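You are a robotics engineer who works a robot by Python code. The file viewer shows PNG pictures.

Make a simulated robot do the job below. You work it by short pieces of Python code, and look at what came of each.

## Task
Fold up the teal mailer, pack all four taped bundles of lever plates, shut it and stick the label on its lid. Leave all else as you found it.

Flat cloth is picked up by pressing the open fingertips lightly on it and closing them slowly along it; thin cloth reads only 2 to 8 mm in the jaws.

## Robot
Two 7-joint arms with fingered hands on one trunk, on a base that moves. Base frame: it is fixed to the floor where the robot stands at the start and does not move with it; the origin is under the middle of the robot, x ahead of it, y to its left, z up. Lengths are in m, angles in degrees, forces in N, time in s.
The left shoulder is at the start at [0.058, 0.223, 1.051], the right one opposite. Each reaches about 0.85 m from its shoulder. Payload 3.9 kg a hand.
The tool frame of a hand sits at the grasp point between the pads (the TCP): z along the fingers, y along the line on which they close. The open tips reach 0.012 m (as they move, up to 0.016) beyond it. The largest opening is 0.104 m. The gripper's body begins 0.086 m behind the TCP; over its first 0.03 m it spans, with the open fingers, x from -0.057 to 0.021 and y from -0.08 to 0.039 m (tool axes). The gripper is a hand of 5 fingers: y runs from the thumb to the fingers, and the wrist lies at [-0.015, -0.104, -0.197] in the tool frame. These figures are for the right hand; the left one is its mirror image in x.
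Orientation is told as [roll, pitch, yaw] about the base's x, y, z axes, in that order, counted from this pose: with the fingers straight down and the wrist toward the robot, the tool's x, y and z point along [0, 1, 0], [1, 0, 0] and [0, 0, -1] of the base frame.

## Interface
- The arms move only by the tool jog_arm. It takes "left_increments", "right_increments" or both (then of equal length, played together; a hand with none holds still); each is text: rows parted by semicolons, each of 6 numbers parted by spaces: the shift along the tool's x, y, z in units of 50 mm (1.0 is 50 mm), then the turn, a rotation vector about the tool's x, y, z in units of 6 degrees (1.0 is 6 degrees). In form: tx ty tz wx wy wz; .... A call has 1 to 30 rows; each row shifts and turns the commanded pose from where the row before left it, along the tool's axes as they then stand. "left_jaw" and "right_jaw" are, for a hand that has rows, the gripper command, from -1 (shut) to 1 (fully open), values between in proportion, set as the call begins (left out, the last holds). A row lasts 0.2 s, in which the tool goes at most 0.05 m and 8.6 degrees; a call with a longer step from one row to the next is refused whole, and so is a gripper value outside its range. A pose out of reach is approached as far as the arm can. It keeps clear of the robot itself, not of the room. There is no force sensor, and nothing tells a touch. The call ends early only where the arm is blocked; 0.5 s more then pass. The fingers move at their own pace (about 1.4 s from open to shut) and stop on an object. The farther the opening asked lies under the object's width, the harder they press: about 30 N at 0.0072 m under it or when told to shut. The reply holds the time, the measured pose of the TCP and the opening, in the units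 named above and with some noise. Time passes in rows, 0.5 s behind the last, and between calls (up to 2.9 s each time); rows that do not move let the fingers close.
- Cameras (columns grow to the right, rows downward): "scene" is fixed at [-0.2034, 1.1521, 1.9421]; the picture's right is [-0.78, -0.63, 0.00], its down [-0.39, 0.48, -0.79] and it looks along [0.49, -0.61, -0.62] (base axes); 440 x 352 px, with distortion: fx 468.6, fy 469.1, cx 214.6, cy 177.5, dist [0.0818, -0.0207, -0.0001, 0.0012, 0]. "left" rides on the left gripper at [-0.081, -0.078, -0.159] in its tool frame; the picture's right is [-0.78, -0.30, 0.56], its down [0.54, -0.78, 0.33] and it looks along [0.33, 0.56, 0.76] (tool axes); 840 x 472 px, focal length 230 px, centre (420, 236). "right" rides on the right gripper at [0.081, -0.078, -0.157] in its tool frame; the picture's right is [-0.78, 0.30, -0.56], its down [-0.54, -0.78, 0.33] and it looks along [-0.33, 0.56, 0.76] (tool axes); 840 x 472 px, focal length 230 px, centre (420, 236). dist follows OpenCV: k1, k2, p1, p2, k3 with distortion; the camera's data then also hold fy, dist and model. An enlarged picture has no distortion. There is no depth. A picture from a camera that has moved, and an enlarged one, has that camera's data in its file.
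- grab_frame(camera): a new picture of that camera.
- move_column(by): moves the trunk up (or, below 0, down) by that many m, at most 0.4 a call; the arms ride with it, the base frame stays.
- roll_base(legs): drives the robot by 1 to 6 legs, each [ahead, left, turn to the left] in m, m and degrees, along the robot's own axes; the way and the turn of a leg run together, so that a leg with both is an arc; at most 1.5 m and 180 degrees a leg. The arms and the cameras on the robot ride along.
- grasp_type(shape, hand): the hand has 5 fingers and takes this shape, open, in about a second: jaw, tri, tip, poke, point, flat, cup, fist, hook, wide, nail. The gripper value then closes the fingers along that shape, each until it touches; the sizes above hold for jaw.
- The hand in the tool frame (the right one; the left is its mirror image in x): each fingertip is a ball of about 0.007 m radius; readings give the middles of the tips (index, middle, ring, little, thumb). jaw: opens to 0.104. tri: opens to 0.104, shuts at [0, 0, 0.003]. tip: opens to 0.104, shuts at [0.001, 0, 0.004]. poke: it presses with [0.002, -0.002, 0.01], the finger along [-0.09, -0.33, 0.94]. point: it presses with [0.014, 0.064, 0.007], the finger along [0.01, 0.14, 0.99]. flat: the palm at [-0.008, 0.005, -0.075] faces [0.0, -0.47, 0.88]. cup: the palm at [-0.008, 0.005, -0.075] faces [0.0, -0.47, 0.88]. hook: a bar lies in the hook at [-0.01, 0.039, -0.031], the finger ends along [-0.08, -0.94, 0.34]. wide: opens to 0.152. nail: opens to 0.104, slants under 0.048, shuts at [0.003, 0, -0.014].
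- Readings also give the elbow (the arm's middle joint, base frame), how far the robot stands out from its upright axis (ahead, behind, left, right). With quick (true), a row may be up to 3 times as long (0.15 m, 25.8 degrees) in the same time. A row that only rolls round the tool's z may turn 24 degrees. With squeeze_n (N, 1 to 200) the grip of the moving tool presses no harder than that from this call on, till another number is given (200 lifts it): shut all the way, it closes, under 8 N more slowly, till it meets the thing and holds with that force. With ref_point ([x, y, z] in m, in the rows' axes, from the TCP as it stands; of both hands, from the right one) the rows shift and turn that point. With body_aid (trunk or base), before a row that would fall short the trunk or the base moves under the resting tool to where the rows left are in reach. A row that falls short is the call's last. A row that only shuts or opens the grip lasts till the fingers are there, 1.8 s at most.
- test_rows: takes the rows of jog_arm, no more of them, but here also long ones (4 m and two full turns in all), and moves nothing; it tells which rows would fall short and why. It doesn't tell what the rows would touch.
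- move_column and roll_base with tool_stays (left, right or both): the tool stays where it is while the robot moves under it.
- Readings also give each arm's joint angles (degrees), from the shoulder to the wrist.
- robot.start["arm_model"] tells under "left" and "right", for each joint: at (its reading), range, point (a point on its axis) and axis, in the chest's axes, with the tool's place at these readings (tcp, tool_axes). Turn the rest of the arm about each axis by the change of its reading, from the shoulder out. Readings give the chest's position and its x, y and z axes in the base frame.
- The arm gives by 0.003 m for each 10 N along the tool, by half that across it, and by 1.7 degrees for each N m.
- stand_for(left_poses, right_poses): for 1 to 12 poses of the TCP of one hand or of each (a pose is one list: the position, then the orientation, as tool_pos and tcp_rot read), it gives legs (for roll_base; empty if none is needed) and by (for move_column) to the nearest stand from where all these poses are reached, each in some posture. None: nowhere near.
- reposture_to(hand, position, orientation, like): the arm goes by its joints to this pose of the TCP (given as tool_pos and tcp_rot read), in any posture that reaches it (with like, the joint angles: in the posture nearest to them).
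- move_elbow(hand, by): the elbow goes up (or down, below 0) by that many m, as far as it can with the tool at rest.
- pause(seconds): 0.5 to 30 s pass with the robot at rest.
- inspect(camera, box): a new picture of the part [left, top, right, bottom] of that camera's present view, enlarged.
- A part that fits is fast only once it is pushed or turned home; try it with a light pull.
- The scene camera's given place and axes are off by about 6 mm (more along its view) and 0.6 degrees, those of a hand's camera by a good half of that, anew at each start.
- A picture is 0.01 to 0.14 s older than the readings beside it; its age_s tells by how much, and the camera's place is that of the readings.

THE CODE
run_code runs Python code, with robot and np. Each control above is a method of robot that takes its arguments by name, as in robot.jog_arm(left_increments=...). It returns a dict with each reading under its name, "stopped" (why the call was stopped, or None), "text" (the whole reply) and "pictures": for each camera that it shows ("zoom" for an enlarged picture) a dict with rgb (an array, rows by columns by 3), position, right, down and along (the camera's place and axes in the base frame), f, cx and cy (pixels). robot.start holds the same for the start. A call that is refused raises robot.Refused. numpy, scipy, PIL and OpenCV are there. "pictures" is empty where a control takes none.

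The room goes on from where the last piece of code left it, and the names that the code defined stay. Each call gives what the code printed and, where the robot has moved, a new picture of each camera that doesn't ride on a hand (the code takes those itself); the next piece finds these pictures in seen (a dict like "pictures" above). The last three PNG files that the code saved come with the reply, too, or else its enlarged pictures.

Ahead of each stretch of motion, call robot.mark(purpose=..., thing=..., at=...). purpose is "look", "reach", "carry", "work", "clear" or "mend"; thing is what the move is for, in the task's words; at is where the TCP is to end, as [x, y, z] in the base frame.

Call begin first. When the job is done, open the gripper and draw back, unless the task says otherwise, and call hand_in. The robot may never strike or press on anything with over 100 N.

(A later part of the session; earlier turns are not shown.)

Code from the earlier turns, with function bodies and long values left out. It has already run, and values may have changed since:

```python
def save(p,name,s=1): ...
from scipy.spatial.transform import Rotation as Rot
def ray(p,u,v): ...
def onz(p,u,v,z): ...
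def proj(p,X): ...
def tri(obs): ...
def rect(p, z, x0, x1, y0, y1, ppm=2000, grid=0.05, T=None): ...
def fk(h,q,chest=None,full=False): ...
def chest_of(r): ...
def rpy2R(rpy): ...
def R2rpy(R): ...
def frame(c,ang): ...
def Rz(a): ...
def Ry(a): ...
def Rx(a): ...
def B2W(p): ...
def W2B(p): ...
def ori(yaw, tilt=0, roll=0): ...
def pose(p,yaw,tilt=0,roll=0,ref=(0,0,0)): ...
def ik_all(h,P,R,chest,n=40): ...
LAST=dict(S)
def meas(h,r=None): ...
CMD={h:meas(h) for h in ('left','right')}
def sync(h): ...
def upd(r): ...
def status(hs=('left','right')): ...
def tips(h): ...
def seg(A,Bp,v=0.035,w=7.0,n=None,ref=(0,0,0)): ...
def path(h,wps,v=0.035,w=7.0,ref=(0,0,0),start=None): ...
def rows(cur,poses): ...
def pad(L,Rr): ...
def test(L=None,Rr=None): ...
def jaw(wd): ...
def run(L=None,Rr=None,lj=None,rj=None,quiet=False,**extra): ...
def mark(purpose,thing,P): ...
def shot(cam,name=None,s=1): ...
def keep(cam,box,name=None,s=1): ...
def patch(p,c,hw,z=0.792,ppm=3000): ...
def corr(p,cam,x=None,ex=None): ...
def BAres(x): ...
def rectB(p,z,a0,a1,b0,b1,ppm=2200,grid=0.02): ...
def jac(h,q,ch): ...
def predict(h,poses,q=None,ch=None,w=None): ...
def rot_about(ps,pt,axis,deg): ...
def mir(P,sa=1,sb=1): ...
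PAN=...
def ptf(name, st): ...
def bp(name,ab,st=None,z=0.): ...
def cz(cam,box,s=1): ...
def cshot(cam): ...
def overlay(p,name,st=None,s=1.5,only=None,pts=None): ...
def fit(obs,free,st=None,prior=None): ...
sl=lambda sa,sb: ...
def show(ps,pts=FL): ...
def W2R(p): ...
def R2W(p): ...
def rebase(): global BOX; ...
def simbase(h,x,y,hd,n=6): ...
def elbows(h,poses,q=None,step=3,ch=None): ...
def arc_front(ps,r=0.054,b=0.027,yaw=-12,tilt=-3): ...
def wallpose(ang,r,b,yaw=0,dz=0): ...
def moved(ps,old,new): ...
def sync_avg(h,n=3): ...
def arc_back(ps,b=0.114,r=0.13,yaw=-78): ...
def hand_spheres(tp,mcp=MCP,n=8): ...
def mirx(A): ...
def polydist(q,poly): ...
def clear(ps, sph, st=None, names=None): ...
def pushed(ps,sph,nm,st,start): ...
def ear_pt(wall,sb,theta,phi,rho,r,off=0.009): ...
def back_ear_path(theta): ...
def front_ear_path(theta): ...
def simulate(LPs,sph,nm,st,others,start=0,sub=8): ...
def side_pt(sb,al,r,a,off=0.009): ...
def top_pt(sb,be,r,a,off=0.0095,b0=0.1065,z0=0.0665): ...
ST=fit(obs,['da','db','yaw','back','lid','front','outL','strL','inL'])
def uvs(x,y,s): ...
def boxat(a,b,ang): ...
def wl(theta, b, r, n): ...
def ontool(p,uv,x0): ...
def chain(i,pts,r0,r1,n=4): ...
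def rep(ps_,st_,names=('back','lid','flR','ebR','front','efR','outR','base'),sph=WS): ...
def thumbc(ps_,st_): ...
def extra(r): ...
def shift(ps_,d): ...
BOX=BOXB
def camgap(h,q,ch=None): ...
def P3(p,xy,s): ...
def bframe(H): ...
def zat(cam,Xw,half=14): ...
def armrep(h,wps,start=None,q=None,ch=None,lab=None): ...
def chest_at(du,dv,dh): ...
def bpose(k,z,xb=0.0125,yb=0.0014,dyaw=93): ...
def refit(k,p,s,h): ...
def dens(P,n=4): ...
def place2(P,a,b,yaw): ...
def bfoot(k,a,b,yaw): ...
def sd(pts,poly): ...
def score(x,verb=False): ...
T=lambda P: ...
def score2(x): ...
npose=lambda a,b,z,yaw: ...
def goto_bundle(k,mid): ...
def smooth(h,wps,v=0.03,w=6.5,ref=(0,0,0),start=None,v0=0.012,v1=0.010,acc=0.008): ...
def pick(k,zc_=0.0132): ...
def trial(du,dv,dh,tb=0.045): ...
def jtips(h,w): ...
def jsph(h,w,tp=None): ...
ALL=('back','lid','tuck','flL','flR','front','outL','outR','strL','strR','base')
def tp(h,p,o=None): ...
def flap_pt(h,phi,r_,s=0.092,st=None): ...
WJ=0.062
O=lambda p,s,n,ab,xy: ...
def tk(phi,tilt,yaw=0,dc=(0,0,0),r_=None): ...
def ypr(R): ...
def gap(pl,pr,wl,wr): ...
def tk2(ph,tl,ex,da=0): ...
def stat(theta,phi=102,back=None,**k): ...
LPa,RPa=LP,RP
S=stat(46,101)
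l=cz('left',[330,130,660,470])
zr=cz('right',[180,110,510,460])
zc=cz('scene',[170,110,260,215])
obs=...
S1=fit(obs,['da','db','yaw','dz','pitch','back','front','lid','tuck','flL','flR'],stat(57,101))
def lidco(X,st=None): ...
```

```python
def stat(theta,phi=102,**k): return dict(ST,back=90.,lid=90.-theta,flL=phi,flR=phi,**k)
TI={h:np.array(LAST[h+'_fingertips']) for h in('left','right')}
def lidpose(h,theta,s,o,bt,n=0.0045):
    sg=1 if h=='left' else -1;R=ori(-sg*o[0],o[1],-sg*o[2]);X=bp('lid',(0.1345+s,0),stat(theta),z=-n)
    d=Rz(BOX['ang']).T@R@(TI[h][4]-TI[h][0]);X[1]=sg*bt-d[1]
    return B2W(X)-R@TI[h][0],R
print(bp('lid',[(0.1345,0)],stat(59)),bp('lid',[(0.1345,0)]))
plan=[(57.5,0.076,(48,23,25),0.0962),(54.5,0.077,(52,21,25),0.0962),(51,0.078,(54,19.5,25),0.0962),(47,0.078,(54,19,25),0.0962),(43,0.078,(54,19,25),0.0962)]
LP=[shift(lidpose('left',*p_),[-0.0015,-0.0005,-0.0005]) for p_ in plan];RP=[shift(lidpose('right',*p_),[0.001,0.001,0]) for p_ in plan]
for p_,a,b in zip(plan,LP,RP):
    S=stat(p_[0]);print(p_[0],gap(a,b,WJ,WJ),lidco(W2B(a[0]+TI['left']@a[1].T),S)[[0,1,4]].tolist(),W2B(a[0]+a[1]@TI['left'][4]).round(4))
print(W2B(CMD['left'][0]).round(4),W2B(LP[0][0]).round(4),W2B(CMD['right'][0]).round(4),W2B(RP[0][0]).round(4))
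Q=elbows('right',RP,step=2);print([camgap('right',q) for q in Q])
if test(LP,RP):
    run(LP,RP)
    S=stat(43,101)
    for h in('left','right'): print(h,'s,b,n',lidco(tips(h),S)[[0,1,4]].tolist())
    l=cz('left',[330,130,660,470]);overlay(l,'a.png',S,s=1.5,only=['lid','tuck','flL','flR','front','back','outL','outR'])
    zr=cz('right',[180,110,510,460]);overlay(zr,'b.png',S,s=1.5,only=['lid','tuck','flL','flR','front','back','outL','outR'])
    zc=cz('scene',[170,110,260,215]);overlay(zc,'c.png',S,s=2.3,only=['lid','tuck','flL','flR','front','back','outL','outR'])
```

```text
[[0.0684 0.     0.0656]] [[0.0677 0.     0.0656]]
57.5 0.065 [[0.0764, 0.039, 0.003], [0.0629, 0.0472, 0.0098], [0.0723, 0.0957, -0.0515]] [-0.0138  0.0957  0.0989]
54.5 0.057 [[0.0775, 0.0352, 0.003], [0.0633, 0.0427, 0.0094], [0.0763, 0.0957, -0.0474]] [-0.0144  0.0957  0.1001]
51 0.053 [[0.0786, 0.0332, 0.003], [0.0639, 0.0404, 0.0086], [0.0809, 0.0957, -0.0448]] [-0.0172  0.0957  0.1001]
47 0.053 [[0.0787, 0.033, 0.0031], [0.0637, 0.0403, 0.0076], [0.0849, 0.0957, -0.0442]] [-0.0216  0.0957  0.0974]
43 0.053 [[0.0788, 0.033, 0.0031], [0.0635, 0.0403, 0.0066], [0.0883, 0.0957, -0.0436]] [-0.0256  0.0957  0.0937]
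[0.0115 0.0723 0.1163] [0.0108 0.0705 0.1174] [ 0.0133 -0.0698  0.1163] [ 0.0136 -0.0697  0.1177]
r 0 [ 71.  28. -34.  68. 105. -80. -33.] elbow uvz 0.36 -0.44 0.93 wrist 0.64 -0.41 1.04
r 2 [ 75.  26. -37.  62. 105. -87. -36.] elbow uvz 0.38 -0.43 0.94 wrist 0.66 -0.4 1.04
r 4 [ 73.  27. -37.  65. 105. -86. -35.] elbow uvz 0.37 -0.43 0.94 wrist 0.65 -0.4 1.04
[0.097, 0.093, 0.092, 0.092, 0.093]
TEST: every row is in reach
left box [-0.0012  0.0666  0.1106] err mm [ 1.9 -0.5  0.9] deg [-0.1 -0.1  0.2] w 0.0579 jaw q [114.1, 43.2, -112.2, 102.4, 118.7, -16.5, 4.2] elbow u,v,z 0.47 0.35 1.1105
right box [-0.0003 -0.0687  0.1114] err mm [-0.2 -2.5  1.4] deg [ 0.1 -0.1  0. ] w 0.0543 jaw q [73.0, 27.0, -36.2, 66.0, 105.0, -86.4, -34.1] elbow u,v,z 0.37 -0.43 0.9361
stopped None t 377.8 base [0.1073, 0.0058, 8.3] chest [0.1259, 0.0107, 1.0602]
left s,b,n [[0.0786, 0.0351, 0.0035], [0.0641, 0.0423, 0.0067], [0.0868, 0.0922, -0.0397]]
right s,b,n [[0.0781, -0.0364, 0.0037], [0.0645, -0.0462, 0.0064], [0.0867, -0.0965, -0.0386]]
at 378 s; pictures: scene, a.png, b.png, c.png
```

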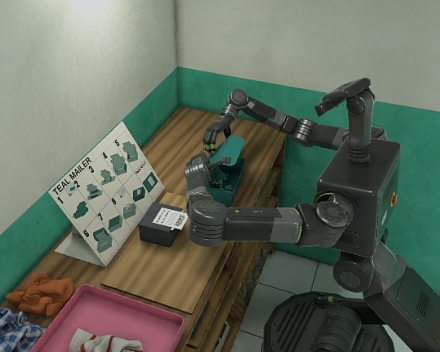

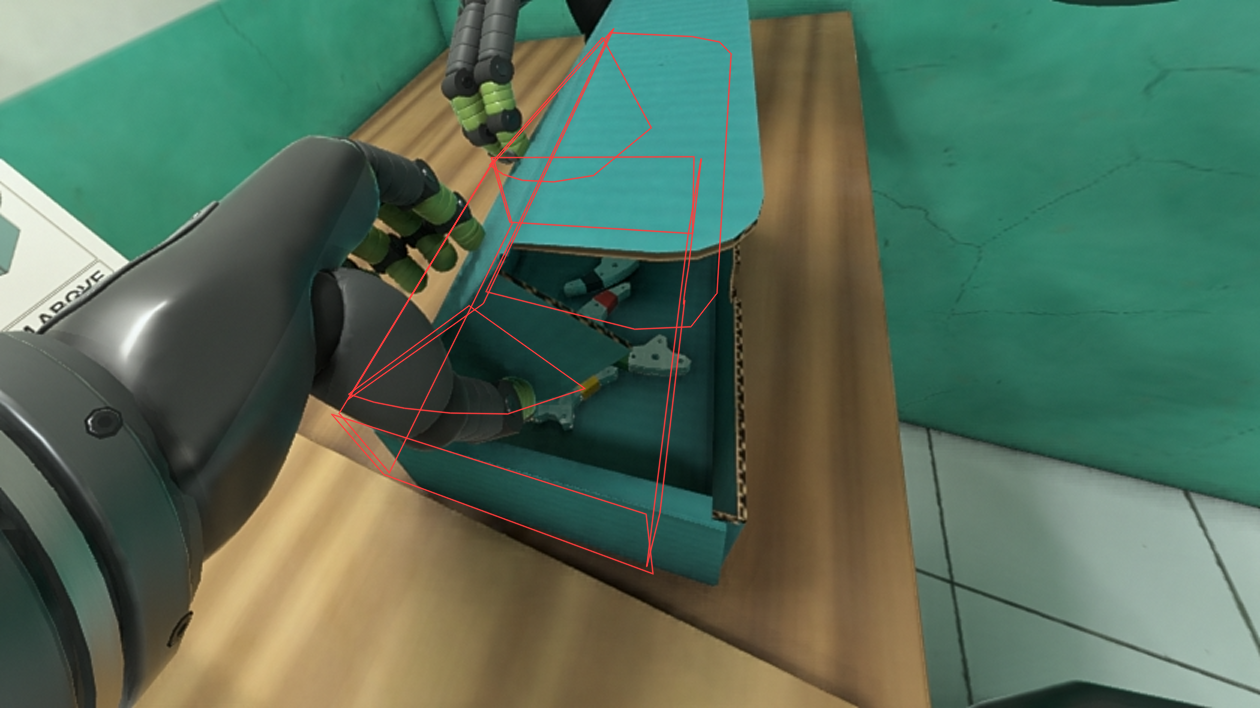

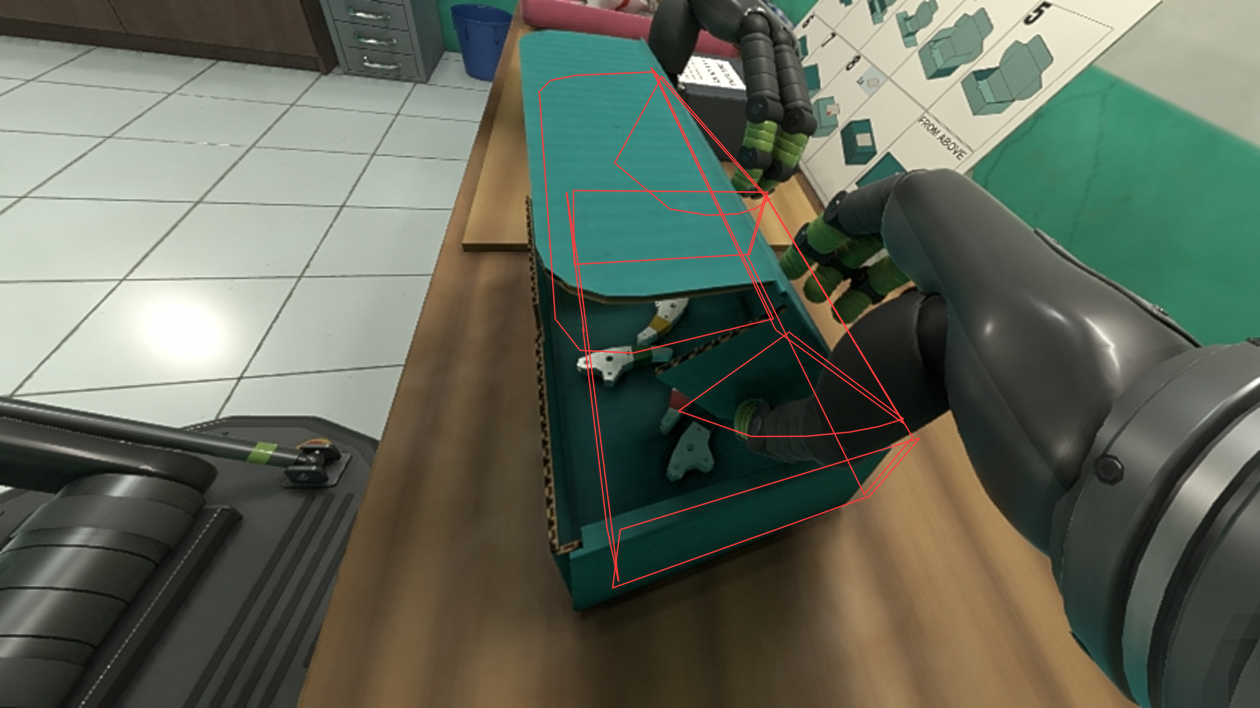

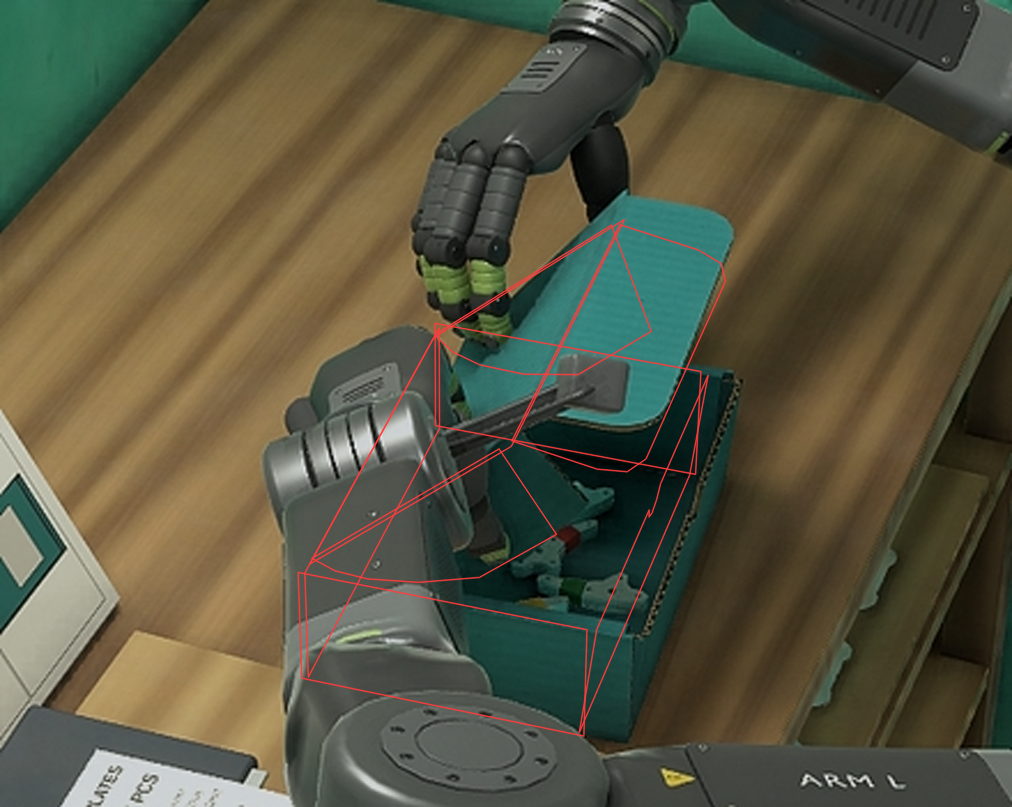

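```python
save(l,'a.png',2.0);save(zr,'b.png',2.0);save(zc,'c.png',2.3)
```

```text
at 378 s; pictures: a.png, b.png, c.png
```

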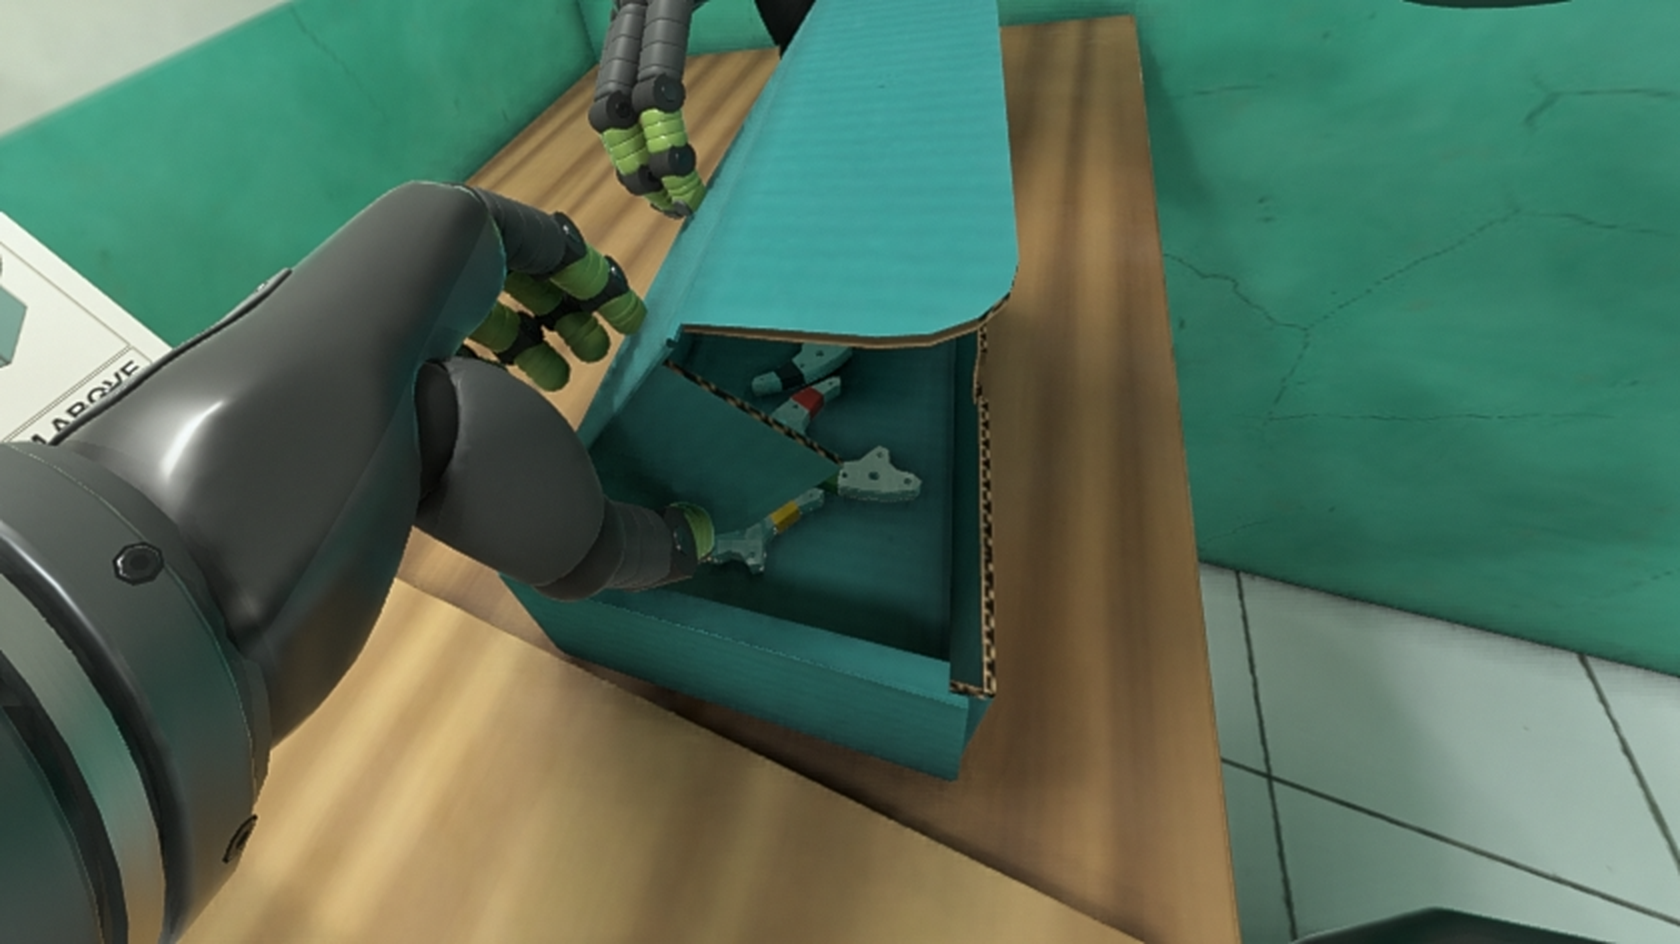

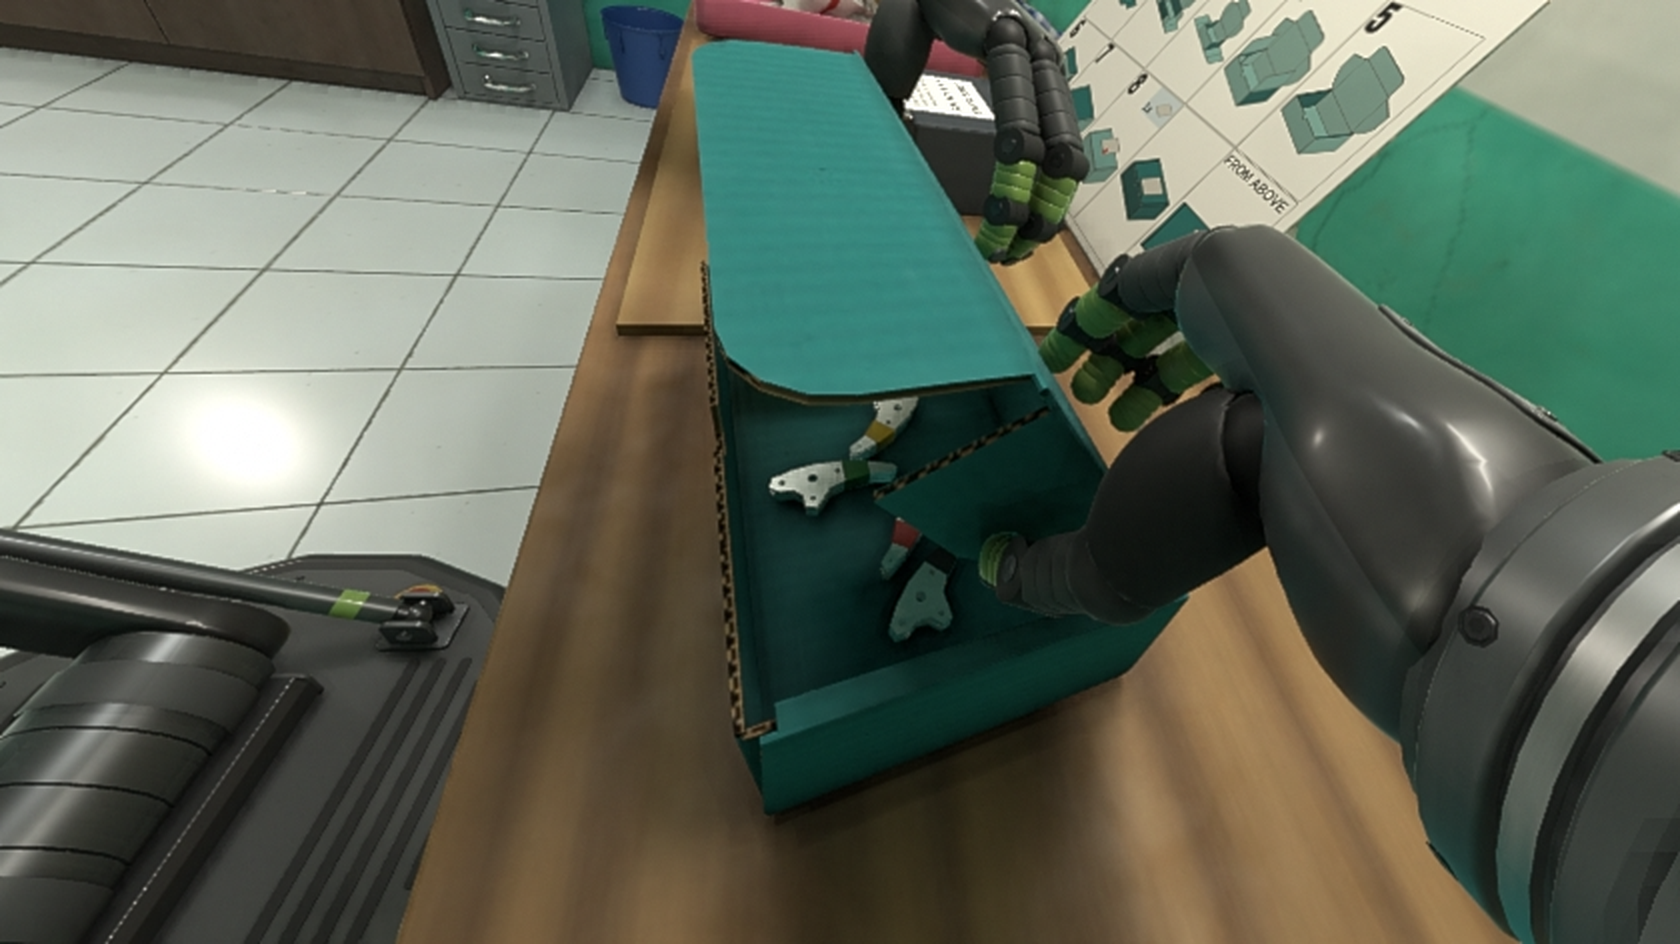

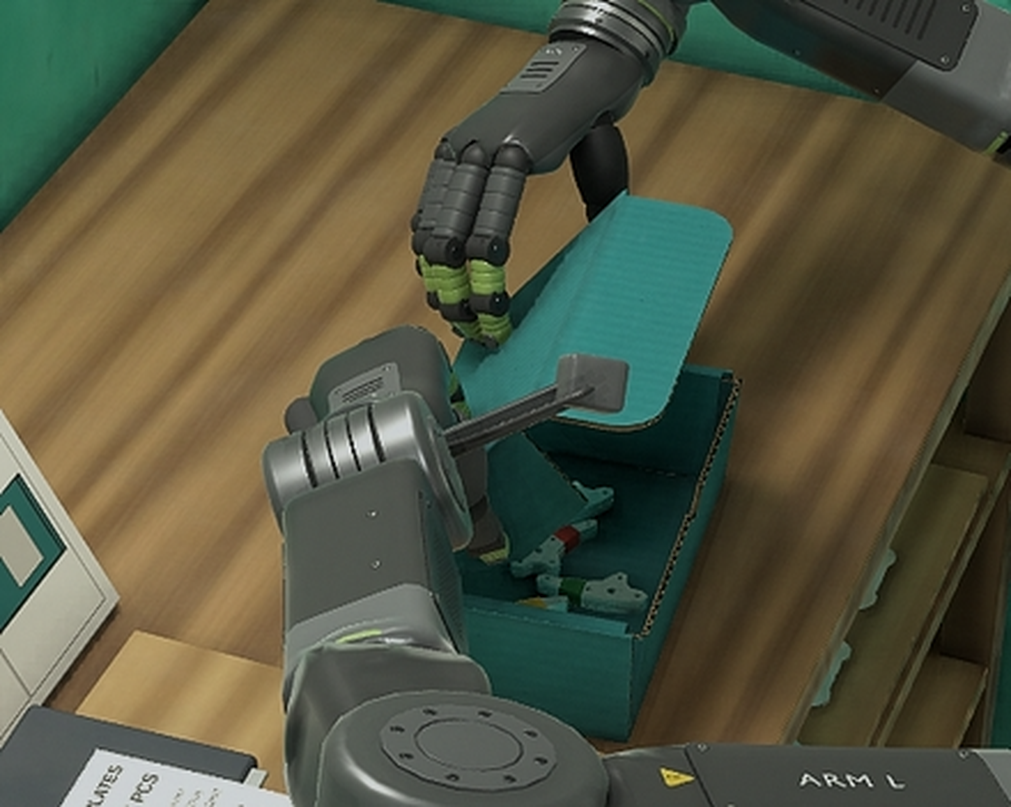

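```python
obs=[O(l,2,'front',(-0.1355,0.1055),(991,693)),O(l,2,'base',(-0.0695,0.1085),(957,780)),O(l,2,'base',(0.0695,0.1085),(556,648)),O(l,2,'lid',(0.27,0.0975),(671,343)),O(l,2,'flL',(0.246,0.1535),(840,461)),O(l,2,'flL',(0.195,0.1535),(745,526)),O(l,2,'tuck',(0.3295,0.075),(1012,292)),
O(zr,2,'front',(-0.1355,0.1055),(704,264)),O(zr,2,'front',(-0.1355,-0.1055),(739,735)),O(zr,2,'base',(-0.0695,-0.1085),(770,815)),O(zr,2,'base',(0.0695,-0.1085),(1130,668)),O(zr,2,'lid',(0.27,-0.0975),(1046,389)),O(zr,2,'lid',(0.27,0.0975),(858,52)),O(zr,2,'flR',(0.246,-0.1535),(876,497)),O(zr,2,'flR',(0.195,-0.1535),(955,557)),O(zr,2,'tuck',(0.3295,-0.075),(720,350)),
O(zc,2.3,'front',(-0.1355,-0.1055),(739,381)),O(zc,2.3,'front',(-0.1355,0.1055),(643,637)),O(zc,2.3,'lid',(0.27,-0.0975),(626,192)),O(zc,2.3,'base',(-0.0695,0.1085),(628,740))]
S1=fit(obs,['da','db','yaw','dz','pitch','roll','front','lid','tuck','flL','flR'],stat(52,108))
ST.update(S1);ST.update(yaw=S1['yaw']);rebase();print('theta',180-ST['back']-ST['lid']-ST['pitch'])
for h in('left','right'): print(h,'s,b,n',lidco(tips(h)).tolist(),ypr(CMD[h][1]),tips(h)[[0,4]].round(4).tolist())
overlay(l,'a.png',s=1.5,only=['lid','tuck','flL','flR','front','back','outL','outR']);overlay(zr,'b.png',s=1.5,only=['lid','tuck','flL','flR','front','back','outL','outR'])
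print(bp('flL',PAN['flL'][2]).round(4))
```

```text
{'da': -0.0197, 'db': -0.0015, 'yaw': 1.9, 'dz': 0.0, 'pitch': 1.1, 'roll': -0.1, 'front': 85.2, 'lid': 36.5, 'tuck': 54.5, 'flL': 104.8, 'flR': 106.7} res mm [3.  3.4 2.  1.8 0.1 1.9 0.3 1.  2.  1.  1.5 1.1 2.6 0.5 2.2 0.5 1.7 1.4 1.7 0.9]
box in room [-0.006   0.1595  0.    ] 6.2
theta 52.38315271584056
left s,b,n [[0.0634, 0.0352, 0.0074], [0.0495, 0.042, 0.0131], [0.0383, 0.0535, 0.0199], [0.0334, 0.0643, 0.0355], [0.0635, 0.0935, -0.035]] [-55.9  19.  -25. ] [[0.0345, 0.0355, 0.1215], [0.0008, 0.0937, 0.0956]]
right s,b,n [[0.0642, -0.0363, 0.0057], [0.0514, -0.0464, 0.0103], [0.041, -0.0579, 0.0165], [0.0358, -0.0697, 0.0317], [0.0669, -0.0951, -0.0391]] [52.1 19.  25. ] [[0.0326, -0.036, 0.1213], [-0.0045, -0.0949, 0.0963]]
[[ 0.067   0.0965  0.0696]
 [ 0.0556  0.0932  0.0646]
 [ 0.0401  0.0899  0.064 ]
 [ 0.0163  0.0858  0.0697]
 [-0.0113  0.0822  0.0825]
 [-0.0424  0.0823  0.1229]
 [-0.0099  0.0967  0.1694]]
at 378 s; pictures: a.png, b.png
```

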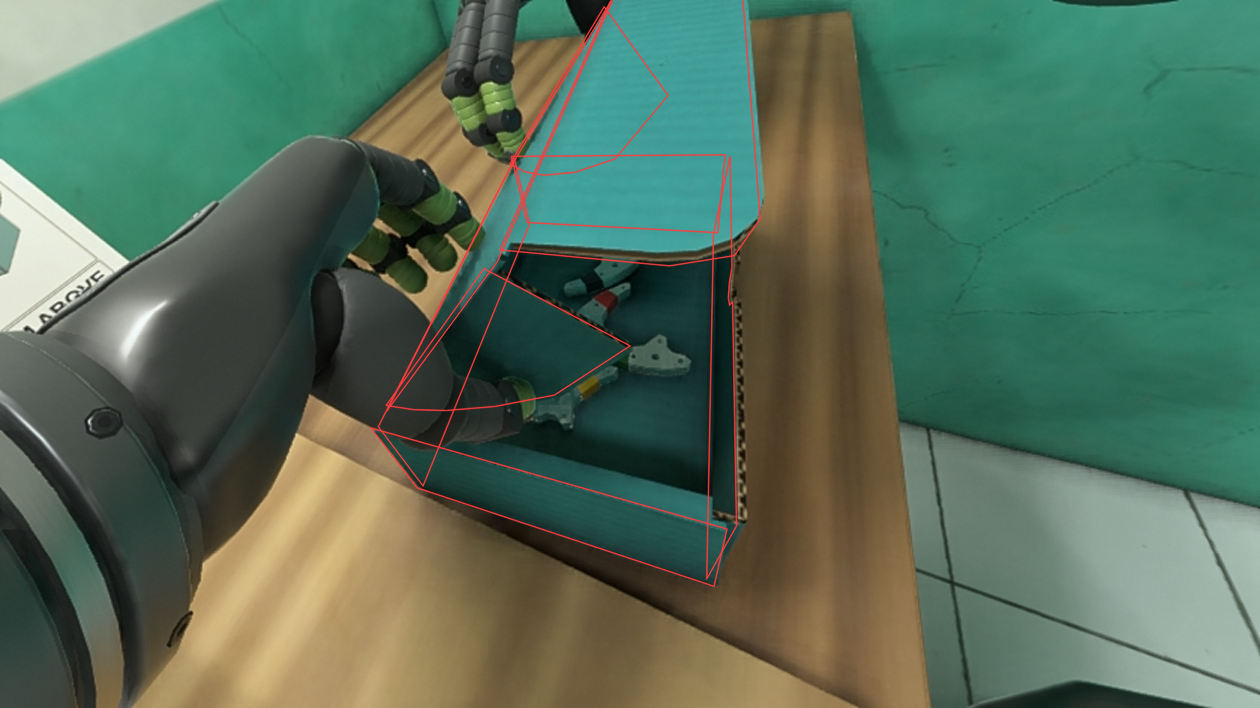

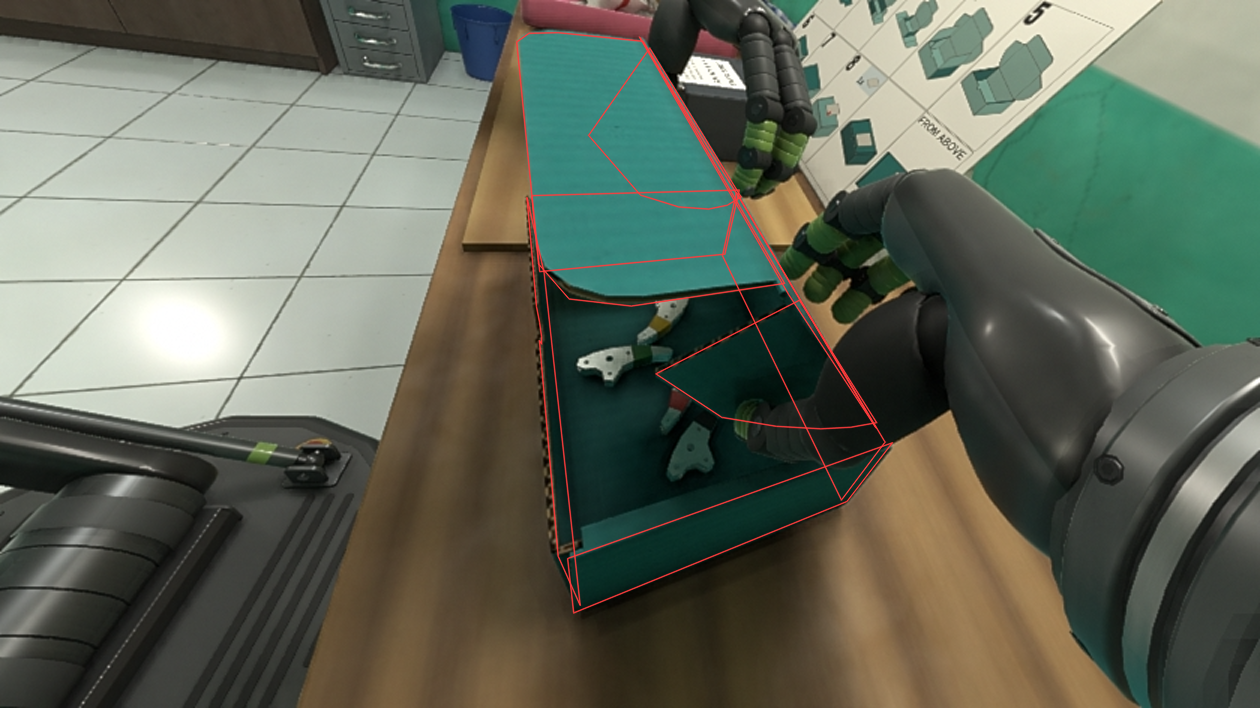

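```python
ST.update(dz=0,pitch=0,roll=0,lid=37.6)
Hh=B2W([0.0684,0,0.0656]);axb=Rz(BOX['ang'])@np.array([0,1,0.])
def swing(ps,deg,d):
    R=Rot.from_rotvec(-np.radians(deg)*axb).as_matrix();return shift((Hh+R@(ps[0]-Hh),R@ps[1]),d)
TI={h:np.array(LAST[h+'_fingertips']) for h in('left','right')}
LP=[swing(CMD['left'],12*f,[0.004*f,0.004*f,-0.002*min(1,2*f)]) for f in(0.2,0.45,0.72,1)]
RP=[swing(CMD['right'],12*f,[0.006*f,-0.002*f,-0.002*min(1,2*f)]) for f in(0.2,0.45,0.72,1)]
S=stat(40.4,100)
for h,P in(('left',LP),('right',RP)):
    print(ypr(P[-1][1]),W2B(P[-1][0]+TI[h]@P[-1][1].T)[[0,4]].round(4).tolist(),end=' ');rep(P[-1],S,ALL,jsph(h,0,TI[h]))
Q=elbows('right',RP,step=3);print([camgap('right',q) for q in Q]);Q=elbows('left',LP,step=3)
if test(LP,RP):
    run(LP,RP)
    for h in('left','right'): print(h,tips(h)[[0,4]].round(4).tolist())
    l=cz('left',[330,130,660,470]);overlay(l,'a.png',S,s=1.5,only=['lid','tuck','flL','flR','front','back','outL','outR'])
    zr=cz('right',[180,110,510,460]);overlay(zr,'b.png',S,s=1.5,only=['lid','tuck','flL','flR','front','back','outL','outR'])
    zc=cz('scene',[170,110,260,215]);overlay(zc,'c.png',S,s=2.3,only=['lid','tuck','flL','flR','front','back','outL','outR'])
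```

```text
[-60.   25.4 -14. ] [[0.0258, 0.04, 0.1099], [-0.0015, 0.0984, 0.0776]] zmin 0.070 {'lid': (np.float64(-3.4), 0, -1), 'flL': (np.float64(-1.4), 4, -1), 'outL': (np.float64(5.8), 4, 1), 'strL': (np.float64(2.4), 4, -1)}
[56.2 26.  14.5] [[0.0283, -0.0355, 0.1093], [-0.0028, -0.0944, 0.0772]] zmin 0.070 {'lid': (np.float64(-2.2), 0, -1), 'flR': (np.float64(-5.1), 4, -1), 'outR': (np.float64(8.5), 4, 1), 'strR': (np.float64(4.1), 4, -1)}
r 0 [ 72.  27. -36.  67. 105. -85. -36.] elbow uvz 0.37 -0.44 0.93 wrist 0.65 -0.4 1.04
r 3 [ 66.  30. -33.  74. 104. -79. -43.] elbow uvz 0.35 -0.45 0.91 wrist 0.63 -0.41 1.02
[0.092, 0.092, 0.091, 0.091]
l 0 [ 116.   43. -115.  104.  116.  -13.    6.] elbow uvz 0.47 0.35 1.12 wrist 0.61 0.09 1.04
l 3 [ 133.   33. -142.  109.  110.   11.   15.] elbow uvz 0.47 0.31 1.2 wrist 0.58 0.09 1.02
TEST: every row is in reach
left box [0.0163 0.0729 0.0965] err mm [1.5 0.9 0.1] deg [-0.2  0.2 -0.1] w 0.0614 jaw q [131.4, 34.9, -139.3, 109.1, 109.0, 8.1, 14.1] elbow u,v,z 0.47 0.32 1.1877
right box [ 0.0139 -0.0686  0.0974] err mm [-1.4 -1.2  0.9] deg [0.2 0.2 0.1] w 0.0562 jaw q [66.2, 29.7, -32.5, 74.1, 104.1, -79.9, -42.5] elbow u,v,z 0.35 -0.45 0.9098
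stopped None t 379.1 base [0.1072, 0.0057, 8.3] chest [0.1252, 0.0099, 1.0602]
left [[0.0283, 0.0382, 0.111], [-0.0026, 0.1007, 0.0765]]
right [[0.0276, -0.0357, 0.1113], [-0.0043, -0.0953, 0.078]]
at 379 s; pictures: scene, a.png, b.png, c.png
```

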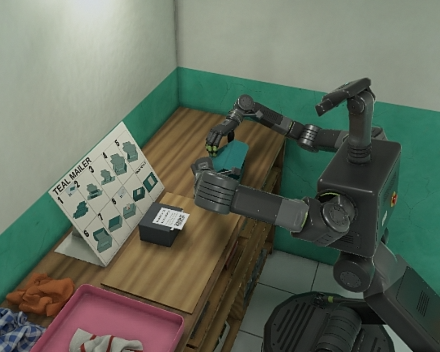

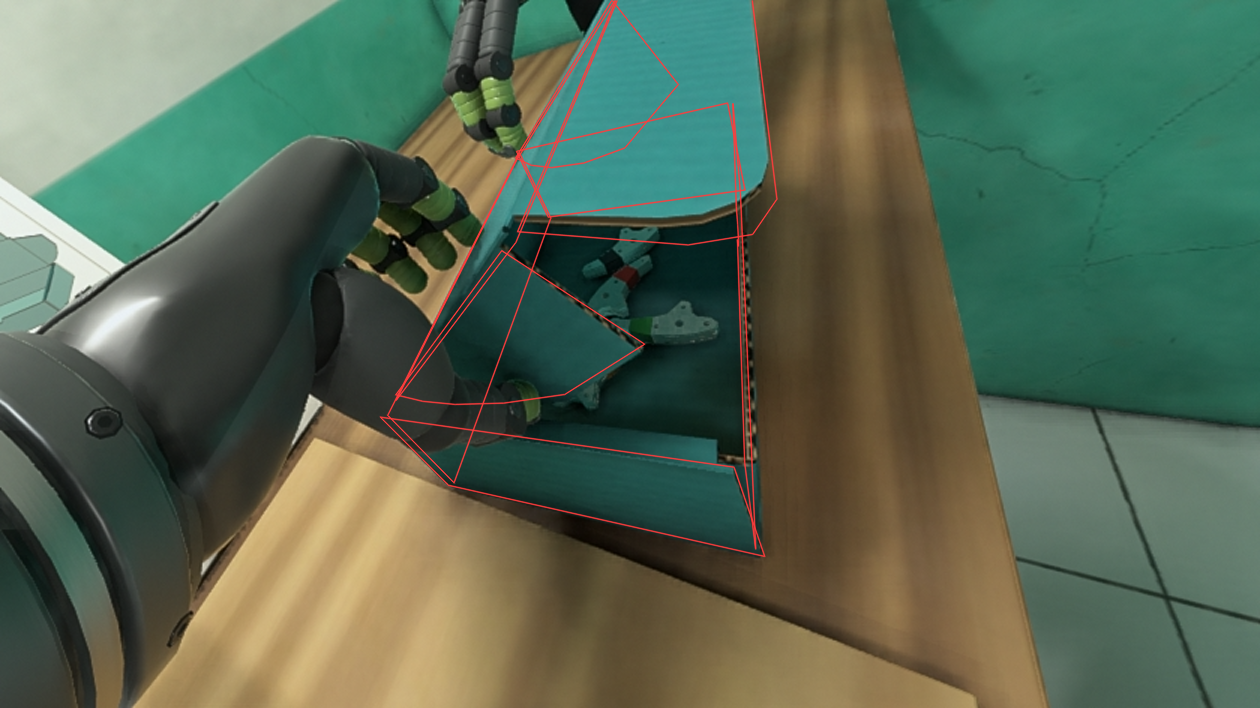

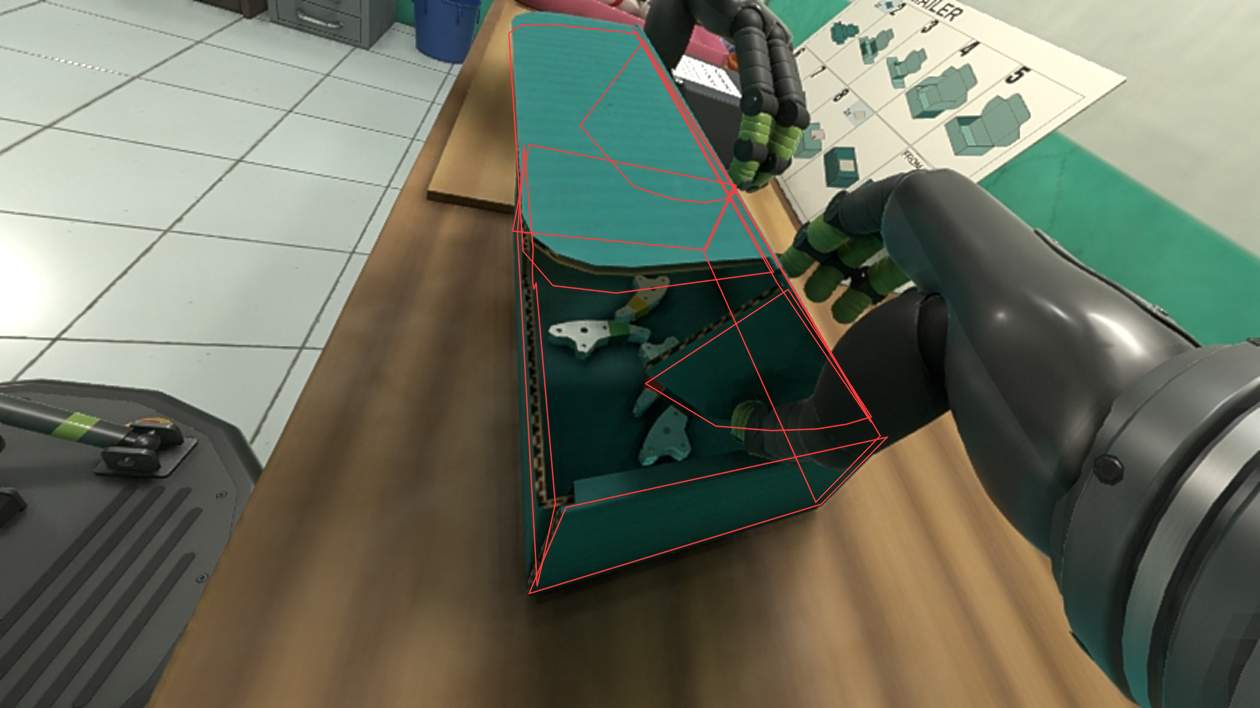

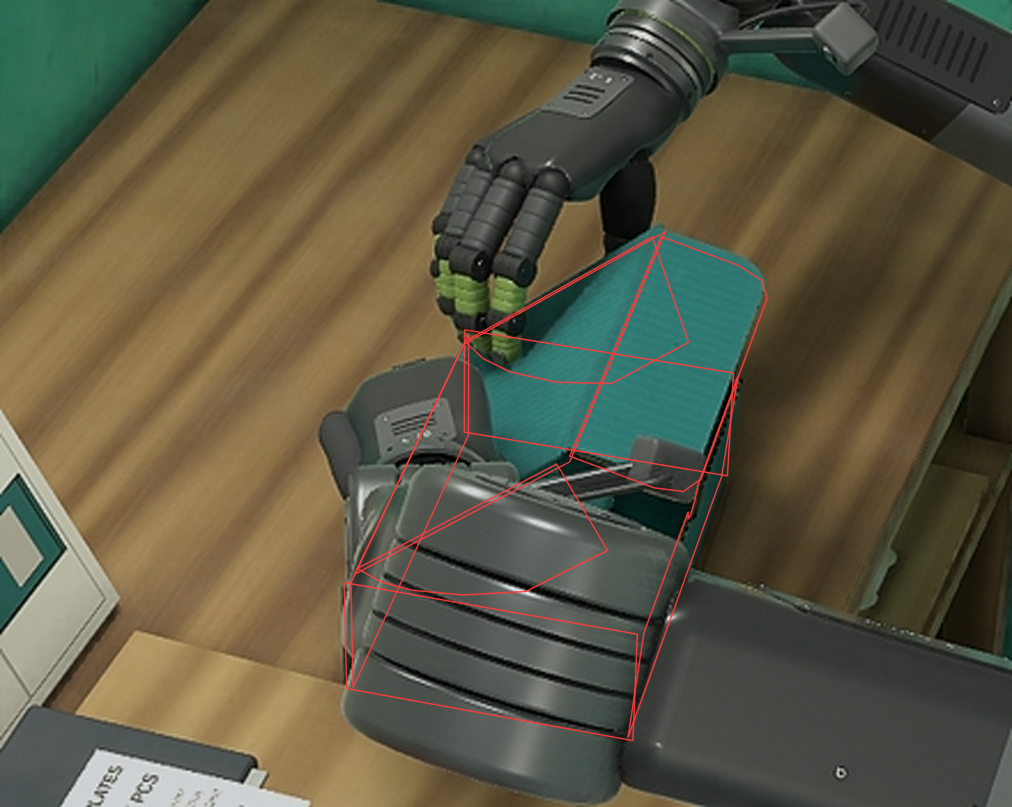

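```python
LP=[shift(CMD['left'],[0,0.0055,0.0005]),shift(CMD['left'],[0,0.0055,-0.003]),shift(CMD['left'],[0,0.0055,-0.007])]
WK=0.036;TK=jtips('right',WK)[4]
def tuck_pt(theta,phi,r_,b=0.): return bp('tuck',(0.27+r_,b),stat(theta,90,tuck=phi),z=-0.0085)
def kpose(theta,phi,r_,tilt,b=0.): return pose(tuck_pt(theta,phi,r_,b),0,tilt,0,TK)
k0=kpose(37,42,0.036,22)
RP=smooth('right',[pose([0.015,-0.092,0.125],52,24,13),pose([-0.012,-0.092,0.185],35,22,8),pose([-0.047,-0.035,0.192],10,22,2),k0],v=0.028,w=7,v0=0.008,v1=0.01)
S=stat(38,90,tuck=53)
for i,p_ in enumerate(RP): 
    w=WJ;print(i,gap(LP[-1],p_,WJ,w),end=' ');rep(p_,S,ALL,jsph('right',w if i<7 else WK))
Q=elbows('right',RP,step=2);print([camgap('right',q) for q in Q]);test(LP,RP)
K1=[kpose(36,ph,0.034,24) for ph in(53,63,74,85,96,105)]
for p_,ph in zip(K1,(53,63,74,85,96,105)): print(W2B(p_[0]+p_[1]@TK).round(4),gap(LP[-1],p_,WJ,WK),end=' ');rep(p_,stat(36,90,tuck=ph),ALL,jsph('right',WK))
K2=[kpose(th_,ph,0.034,60-th_) for th_,ph in[(32,105),(28,105),(24,104),(20,101),(17,98)]]
for p_,(th_,ph) in zip(K2,[(32,105),(28,105),(24,104),(20,101),(17,98)]): print(W2B(p_[0]+p_[1]@TK).round(4),bp('tuck',(0.3295,0),stat(th_,90,tuck=ph)).round(4),end=' ');rep(p_,stat(th_,90,tuck=ph),ALL,jsph('right',WK))
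print(bp('front',(-0.1355,0.05)))
```

```text
Traceback (most recent call last):
  File "code20", line 21, in ptf
    par,(pt,ax),_=PAN[name];R,t=ptf(par,st);p=np.array([pt[0],pt[1],-TK/2])
                                ~~~^^^^^^^^
  File "code20", line 21, in ptf
    par,(pt,ax),_=PAN[name];R,t=ptf(par,st);p=np.array([pt[0],pt[1],-TK/2])
                                ~~~^^^^^^^^
  File "code20", line 21, in ptf
    par,(pt,ax),_=PAN[name];R,t=ptf(par,st);p=np.array([pt[0],pt[1],-TK/2])
                                ~~~^^^^^^^^
  File "code20", line 20, in ptf
    if name=='base': return Rz(st['yaw'])@Ry(-st['pitch'])@Rx(st['roll']),np.array([st['da'],st['db'],TK+st['dz']])
                                                                          ~~~~~~~~^^^^^^^^^^^^^^^^^^^^^^^^^^^^^^^^^
ValueError: setting an array element with a sequence. The requested array has an inhomogeneous shape after 1 dimensions. The detected shape was (3,) + inhomogeneous part.
at 379 s; pictures: none, as the robot has not moved
```

```python
TKr=jtips('right',WK)[4]
for t_ in(0.002,0.0022,0.0025,0.003):
    TK=t_;print(t_,bp('lid',[(0.1345,0)],stat(59)).round(4),bp('lid',[(0.1345,0),(0.27,0)],dict(ST,back=83.47,lid=8)).round(4).tolist())
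```

```text
0.002 [[0.0686 0.     0.0655]] [[0.0759, 0.0, 0.0656], [0.0724, 0.0, 0.201]]
0.0022 [[0.0686 0.     0.0655]] [[0.0758, 0.0, 0.0657], [0.0723, 0.0, 0.2011]]
0.0025 [[0.0684 0.     0.0656]] [[0.0756, 0.0, 0.0658], [0.0722, 0.0, 0.2013]]
0.003 [[0.0682 0.     0.0657]] [[0.0754, 0.0, 0.066], [0.0719, 0.0, 0.2015]]
at 379 s; pictures: none, as the robot has not moved
```

```python
TK=0.0025
def kpose(theta,phi,r_,tilt,b=0.): return pose(tuck_pt(theta,phi,r_,b),0,tilt,0,TKr)
k0=kpose(37,42,0.036,22)
RP=smooth('right',[pose([0.015,-0.092,0.125],52,24,13),pose([-0.012,-0.092,0.19],35,22,8),pose([-0.047,-0.035,0.195],10,22,2),k0],v=0.028,w=7,v0=0.008,v1=0.01)
S=stat(38,90,tuck=53)
for i,p_ in enumerate(RP): 
    w=WJ;print(i,gap(LP[-1],p_,WJ,w),end=' ');rep(p_,S,ALL,jsph('right',w if i<7 else WK))
Q=elbows('right',RP,step=2);print([camgap('right',q) for q in Q]);test(LP,RP)
K1=[kpose(36,ph,0.034,24) for ph in(53,63,74,85,96,105)]
for p_,ph in zip(K1,(53,63,74,85,96,105)): print(W2B(p_[0]+p_[1]@TKr).round(4),gap(LP[-1],p_,WJ,WK),end=' ');rep(p_,stat(36,90,tuck=ph),ALL,jsph('right',WK))
K2=[kpose(th_,ph,0.034,60-th_) for th_,ph in[(32,105),(28,105),(24,104),(20,101),(17,98)]]
for p_,(th_,ph) in zip(K2,[(32,105),(28,105),(24,104),(20,101),(17,98)]): print(W2B(p_[0]+p_[1]@TKr).round(4),bp('tuck',(0.3295,0),stat(th_,90,tuck=ph)).round(4),end=' ');rep(p_,stat(th_,90,tuck=ph),ALL,jsph('right',WK))
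print(bp('front',(-0.1355,0.05)))
```

```text
0 0.071 zmin 0.075 {'lid': (np.float64(6.9), 0, -1), 'flR': (np.float64(-5.4), 4, -1), 'outR': (np.float64(8.2), 4, 1), 'strR': (np.float64(6.4), 4, -1)}
1 0.083 zmin 0.086 {'flR': (np.float64(5.1), 4, -1)}
2 0.095 zmin 0.106 {}
3 0.105 zmin 0.131 {}
4 0.114 zmin 0.156 {}
5 0.117 zmin 0.166 {}
6 0.114 zmin 0.168 {}
7 0.107 zmin 0.174 {}
8 0.099 zmin 0.175 {}
9 0.091 zmin 0.175 {}
10 0.076 zmin 0.164 {}
11 0.063 zmin 0.151 {'tuck': (np.float64(9.9), 4, -1)}
12 0.057 zmin 0.144 {'tuck': (np.float64(3.2), 4, -1)}
r 0 [ 67.  30. -32.  74. 104. -80. -42.] elbow uvz 0.35 -0.45 0.91 wrist 0.62 -0.41 1.03
r 2 [ 69.  34. -32.  78. 101. -78. -35.] elbow uvz 0.34 -0.47 0.93 wrist 0.61 -0.42 1.06
r 4 [ 70.  40. -32.  94.  93. -72. -15.] elbow uvz 0.32 -0.49 0.94 wrist 0.55 -0.41 1.12
r 6 [ 70.  45. -35. 109.  79. -68.   7.] elbow uvz 0.3 -0.51 0.95 wrist 0.5 -0.37 1.13
r 8 [ 73.  44. -40. 122.  59. -75.  32.] elbow uvz 0.31 -0.51 0.96 wrist 0.45 -0.3 1.14
r 10 [ 77.  36. -48. 130.  42. -90.  52.] elbow uvz 0.35 -0.48 0.96 wrist 0.42 -0.23 1.13
r 12 [ 77.  32. -53. 131.  33. -96.  58.] elbow uvz 0.36 -0.45 0.95 wrist 0.41 -0.2 1.11
[0.091, 0.092, 0.097, 0.103, 0.107, 0.107, 0.107, 0.107, 0.107, 0.107, 0.107, 0.107, 0.107]
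TEST: every row is in reach
[-0.0748  0.      0.1429] 0.061 zmin 0.135 {'tuck': (np.float64(-1.5), 4, -1)}
[-0.0737  0.      0.1369] 0.059 zmin 0.129 {'lid': (np.float64(8.2), 1, -1), 'tuck': (np.float64(-1.5), 4, -1)}
[-0.0714  0.      0.1307] 0.056 zmin 0.123 {'lid': (np.float64(4.6), 1, -1), 'tuck': (np.float64(-1.5), 4, -1)}
[-0.0679 -0.      0.125 ] 0.052 zmin 0.117 {'lid': (np.float64(2.0), 1, -1), 'tuck': (np.float64(-1.5), 4, -1)}
[-0.0634 -0.      0.1201] 0.048 zmin 0.113 {'lid': (np.float64(0.7), 1, -1), 'tuck': (np.float64(-1.5), 4, -1)}
[-0.0591 -0.      0.1168] 0.044 zmin 0.109 {'lid': (np.float64(0.5), 1, -1), 'tuck': (np.float64(-1.5), 4, -1)}
[-0.0623 -0.      0.1077] [-0.0616  0.      0.0808] zmin 0.100 {'lid': (np.float64(0.5), 1, -1), 'tuck': (np.float64(-1.5), 4, -1)}
[-0.0649  0.      0.0984] [-0.0623  0.      0.0716] zmin 0.091 {'lid': (np.float64(0.5), 1, -1), 'tuck': (np.float64(-1.5), 4, -1)}
[-0.0673 -0.      0.0891] [-0.0634  0.      0.0625] zmin 0.082 {'lid': (np.float64(0.5), 1, -1), 'tuck': (np.float64(-1.5), 4, -1)}
[-0.0703 -0.      0.0801] [-0.0659  0.      0.0536] zmin 0.073 {'lid': (np.float64(0.5), 1, -1), 'tuck': (np.float64(-1.5), 4, -1), 'front': (np.float64(9.0), 4, 1)}
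[-0.0726 -0.      0.0734] [-0.0682  0.      0.0469] zmin 0.066 {'lid': (np.float64(0.6), 1, -1), 'tuck': (np.float64(-1.5), 4, -1), 'front': (np.float64(4.2), 4, 1)}
[-0.0737  0.05    0.0671]
at 379 s; pictures: scene
```

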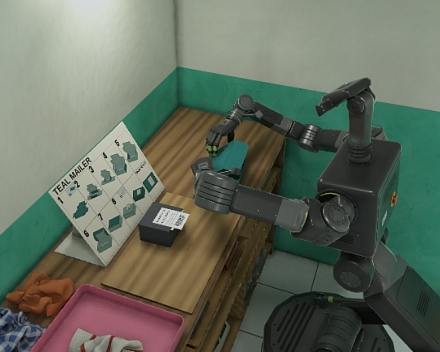

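```python
r0=shift(CMD['right'],[0,-0.007,0.001])
RP=smooth('right',[pose([0.015,-0.095,0.125],52,24,13),pose([-0.012,-0.092,0.19],35,22,8),pose([-0.047,-0.035,0.195],10,22,2),k0],v=0.028,w=7,v0=0.008,v1=0.01,start=r0)
mark('reach','tuck flap of the teal mailer',k0[0])
run(LP+[LP[-1]]*2,[r0,r0,r0]+RP[:2]);print(tips('left')[[0,4]].round(4).tolist())
S=stat(37,92,tuck=53)
zr=cz('right',[180,110,510,460]);overlay(zr,'b.png',S,s=1.5,only=['lid','tuck','flL','flR','front','back','outL','outR'])
l=cz('left',[330,130,660,470]);overlay(l,'a.png',S,s=1.5,only=['lid','tuck','flL','flR','front','back','outL','outR'])
```

```text
left box [0.0179 0.0788 0.096 ] err mm [3.1 1.3 6.6] deg [0.2 0.1 0.1] w 0.0596 jaw q [129.5, 37.0, -136.9, 109.0, 110.1, 5.7, 10.9] elbow u,v,z 0.46 0.33 1.1769
right box [ 0.0153 -0.0912  0.1134] err mm [-0.5 -1.7 -0.5] deg [0.2 0.3 0.3] w 0.0616 jaw q [68.4, 32.3, -33.1, 74.0, 104.2, -79.9, -40.6] elbow u,v,z 0.34 -0.46 0.924
stopped None t 381.3 base [0.1072, 0.0058, 8.3] chest [0.1231, 0.0103, 1.0602]
[[0.0306, 0.044, 0.1101], [0.0015, 0.1058, 0.0772]]
at 381 s; pictures: scene, b.png, a.png
```

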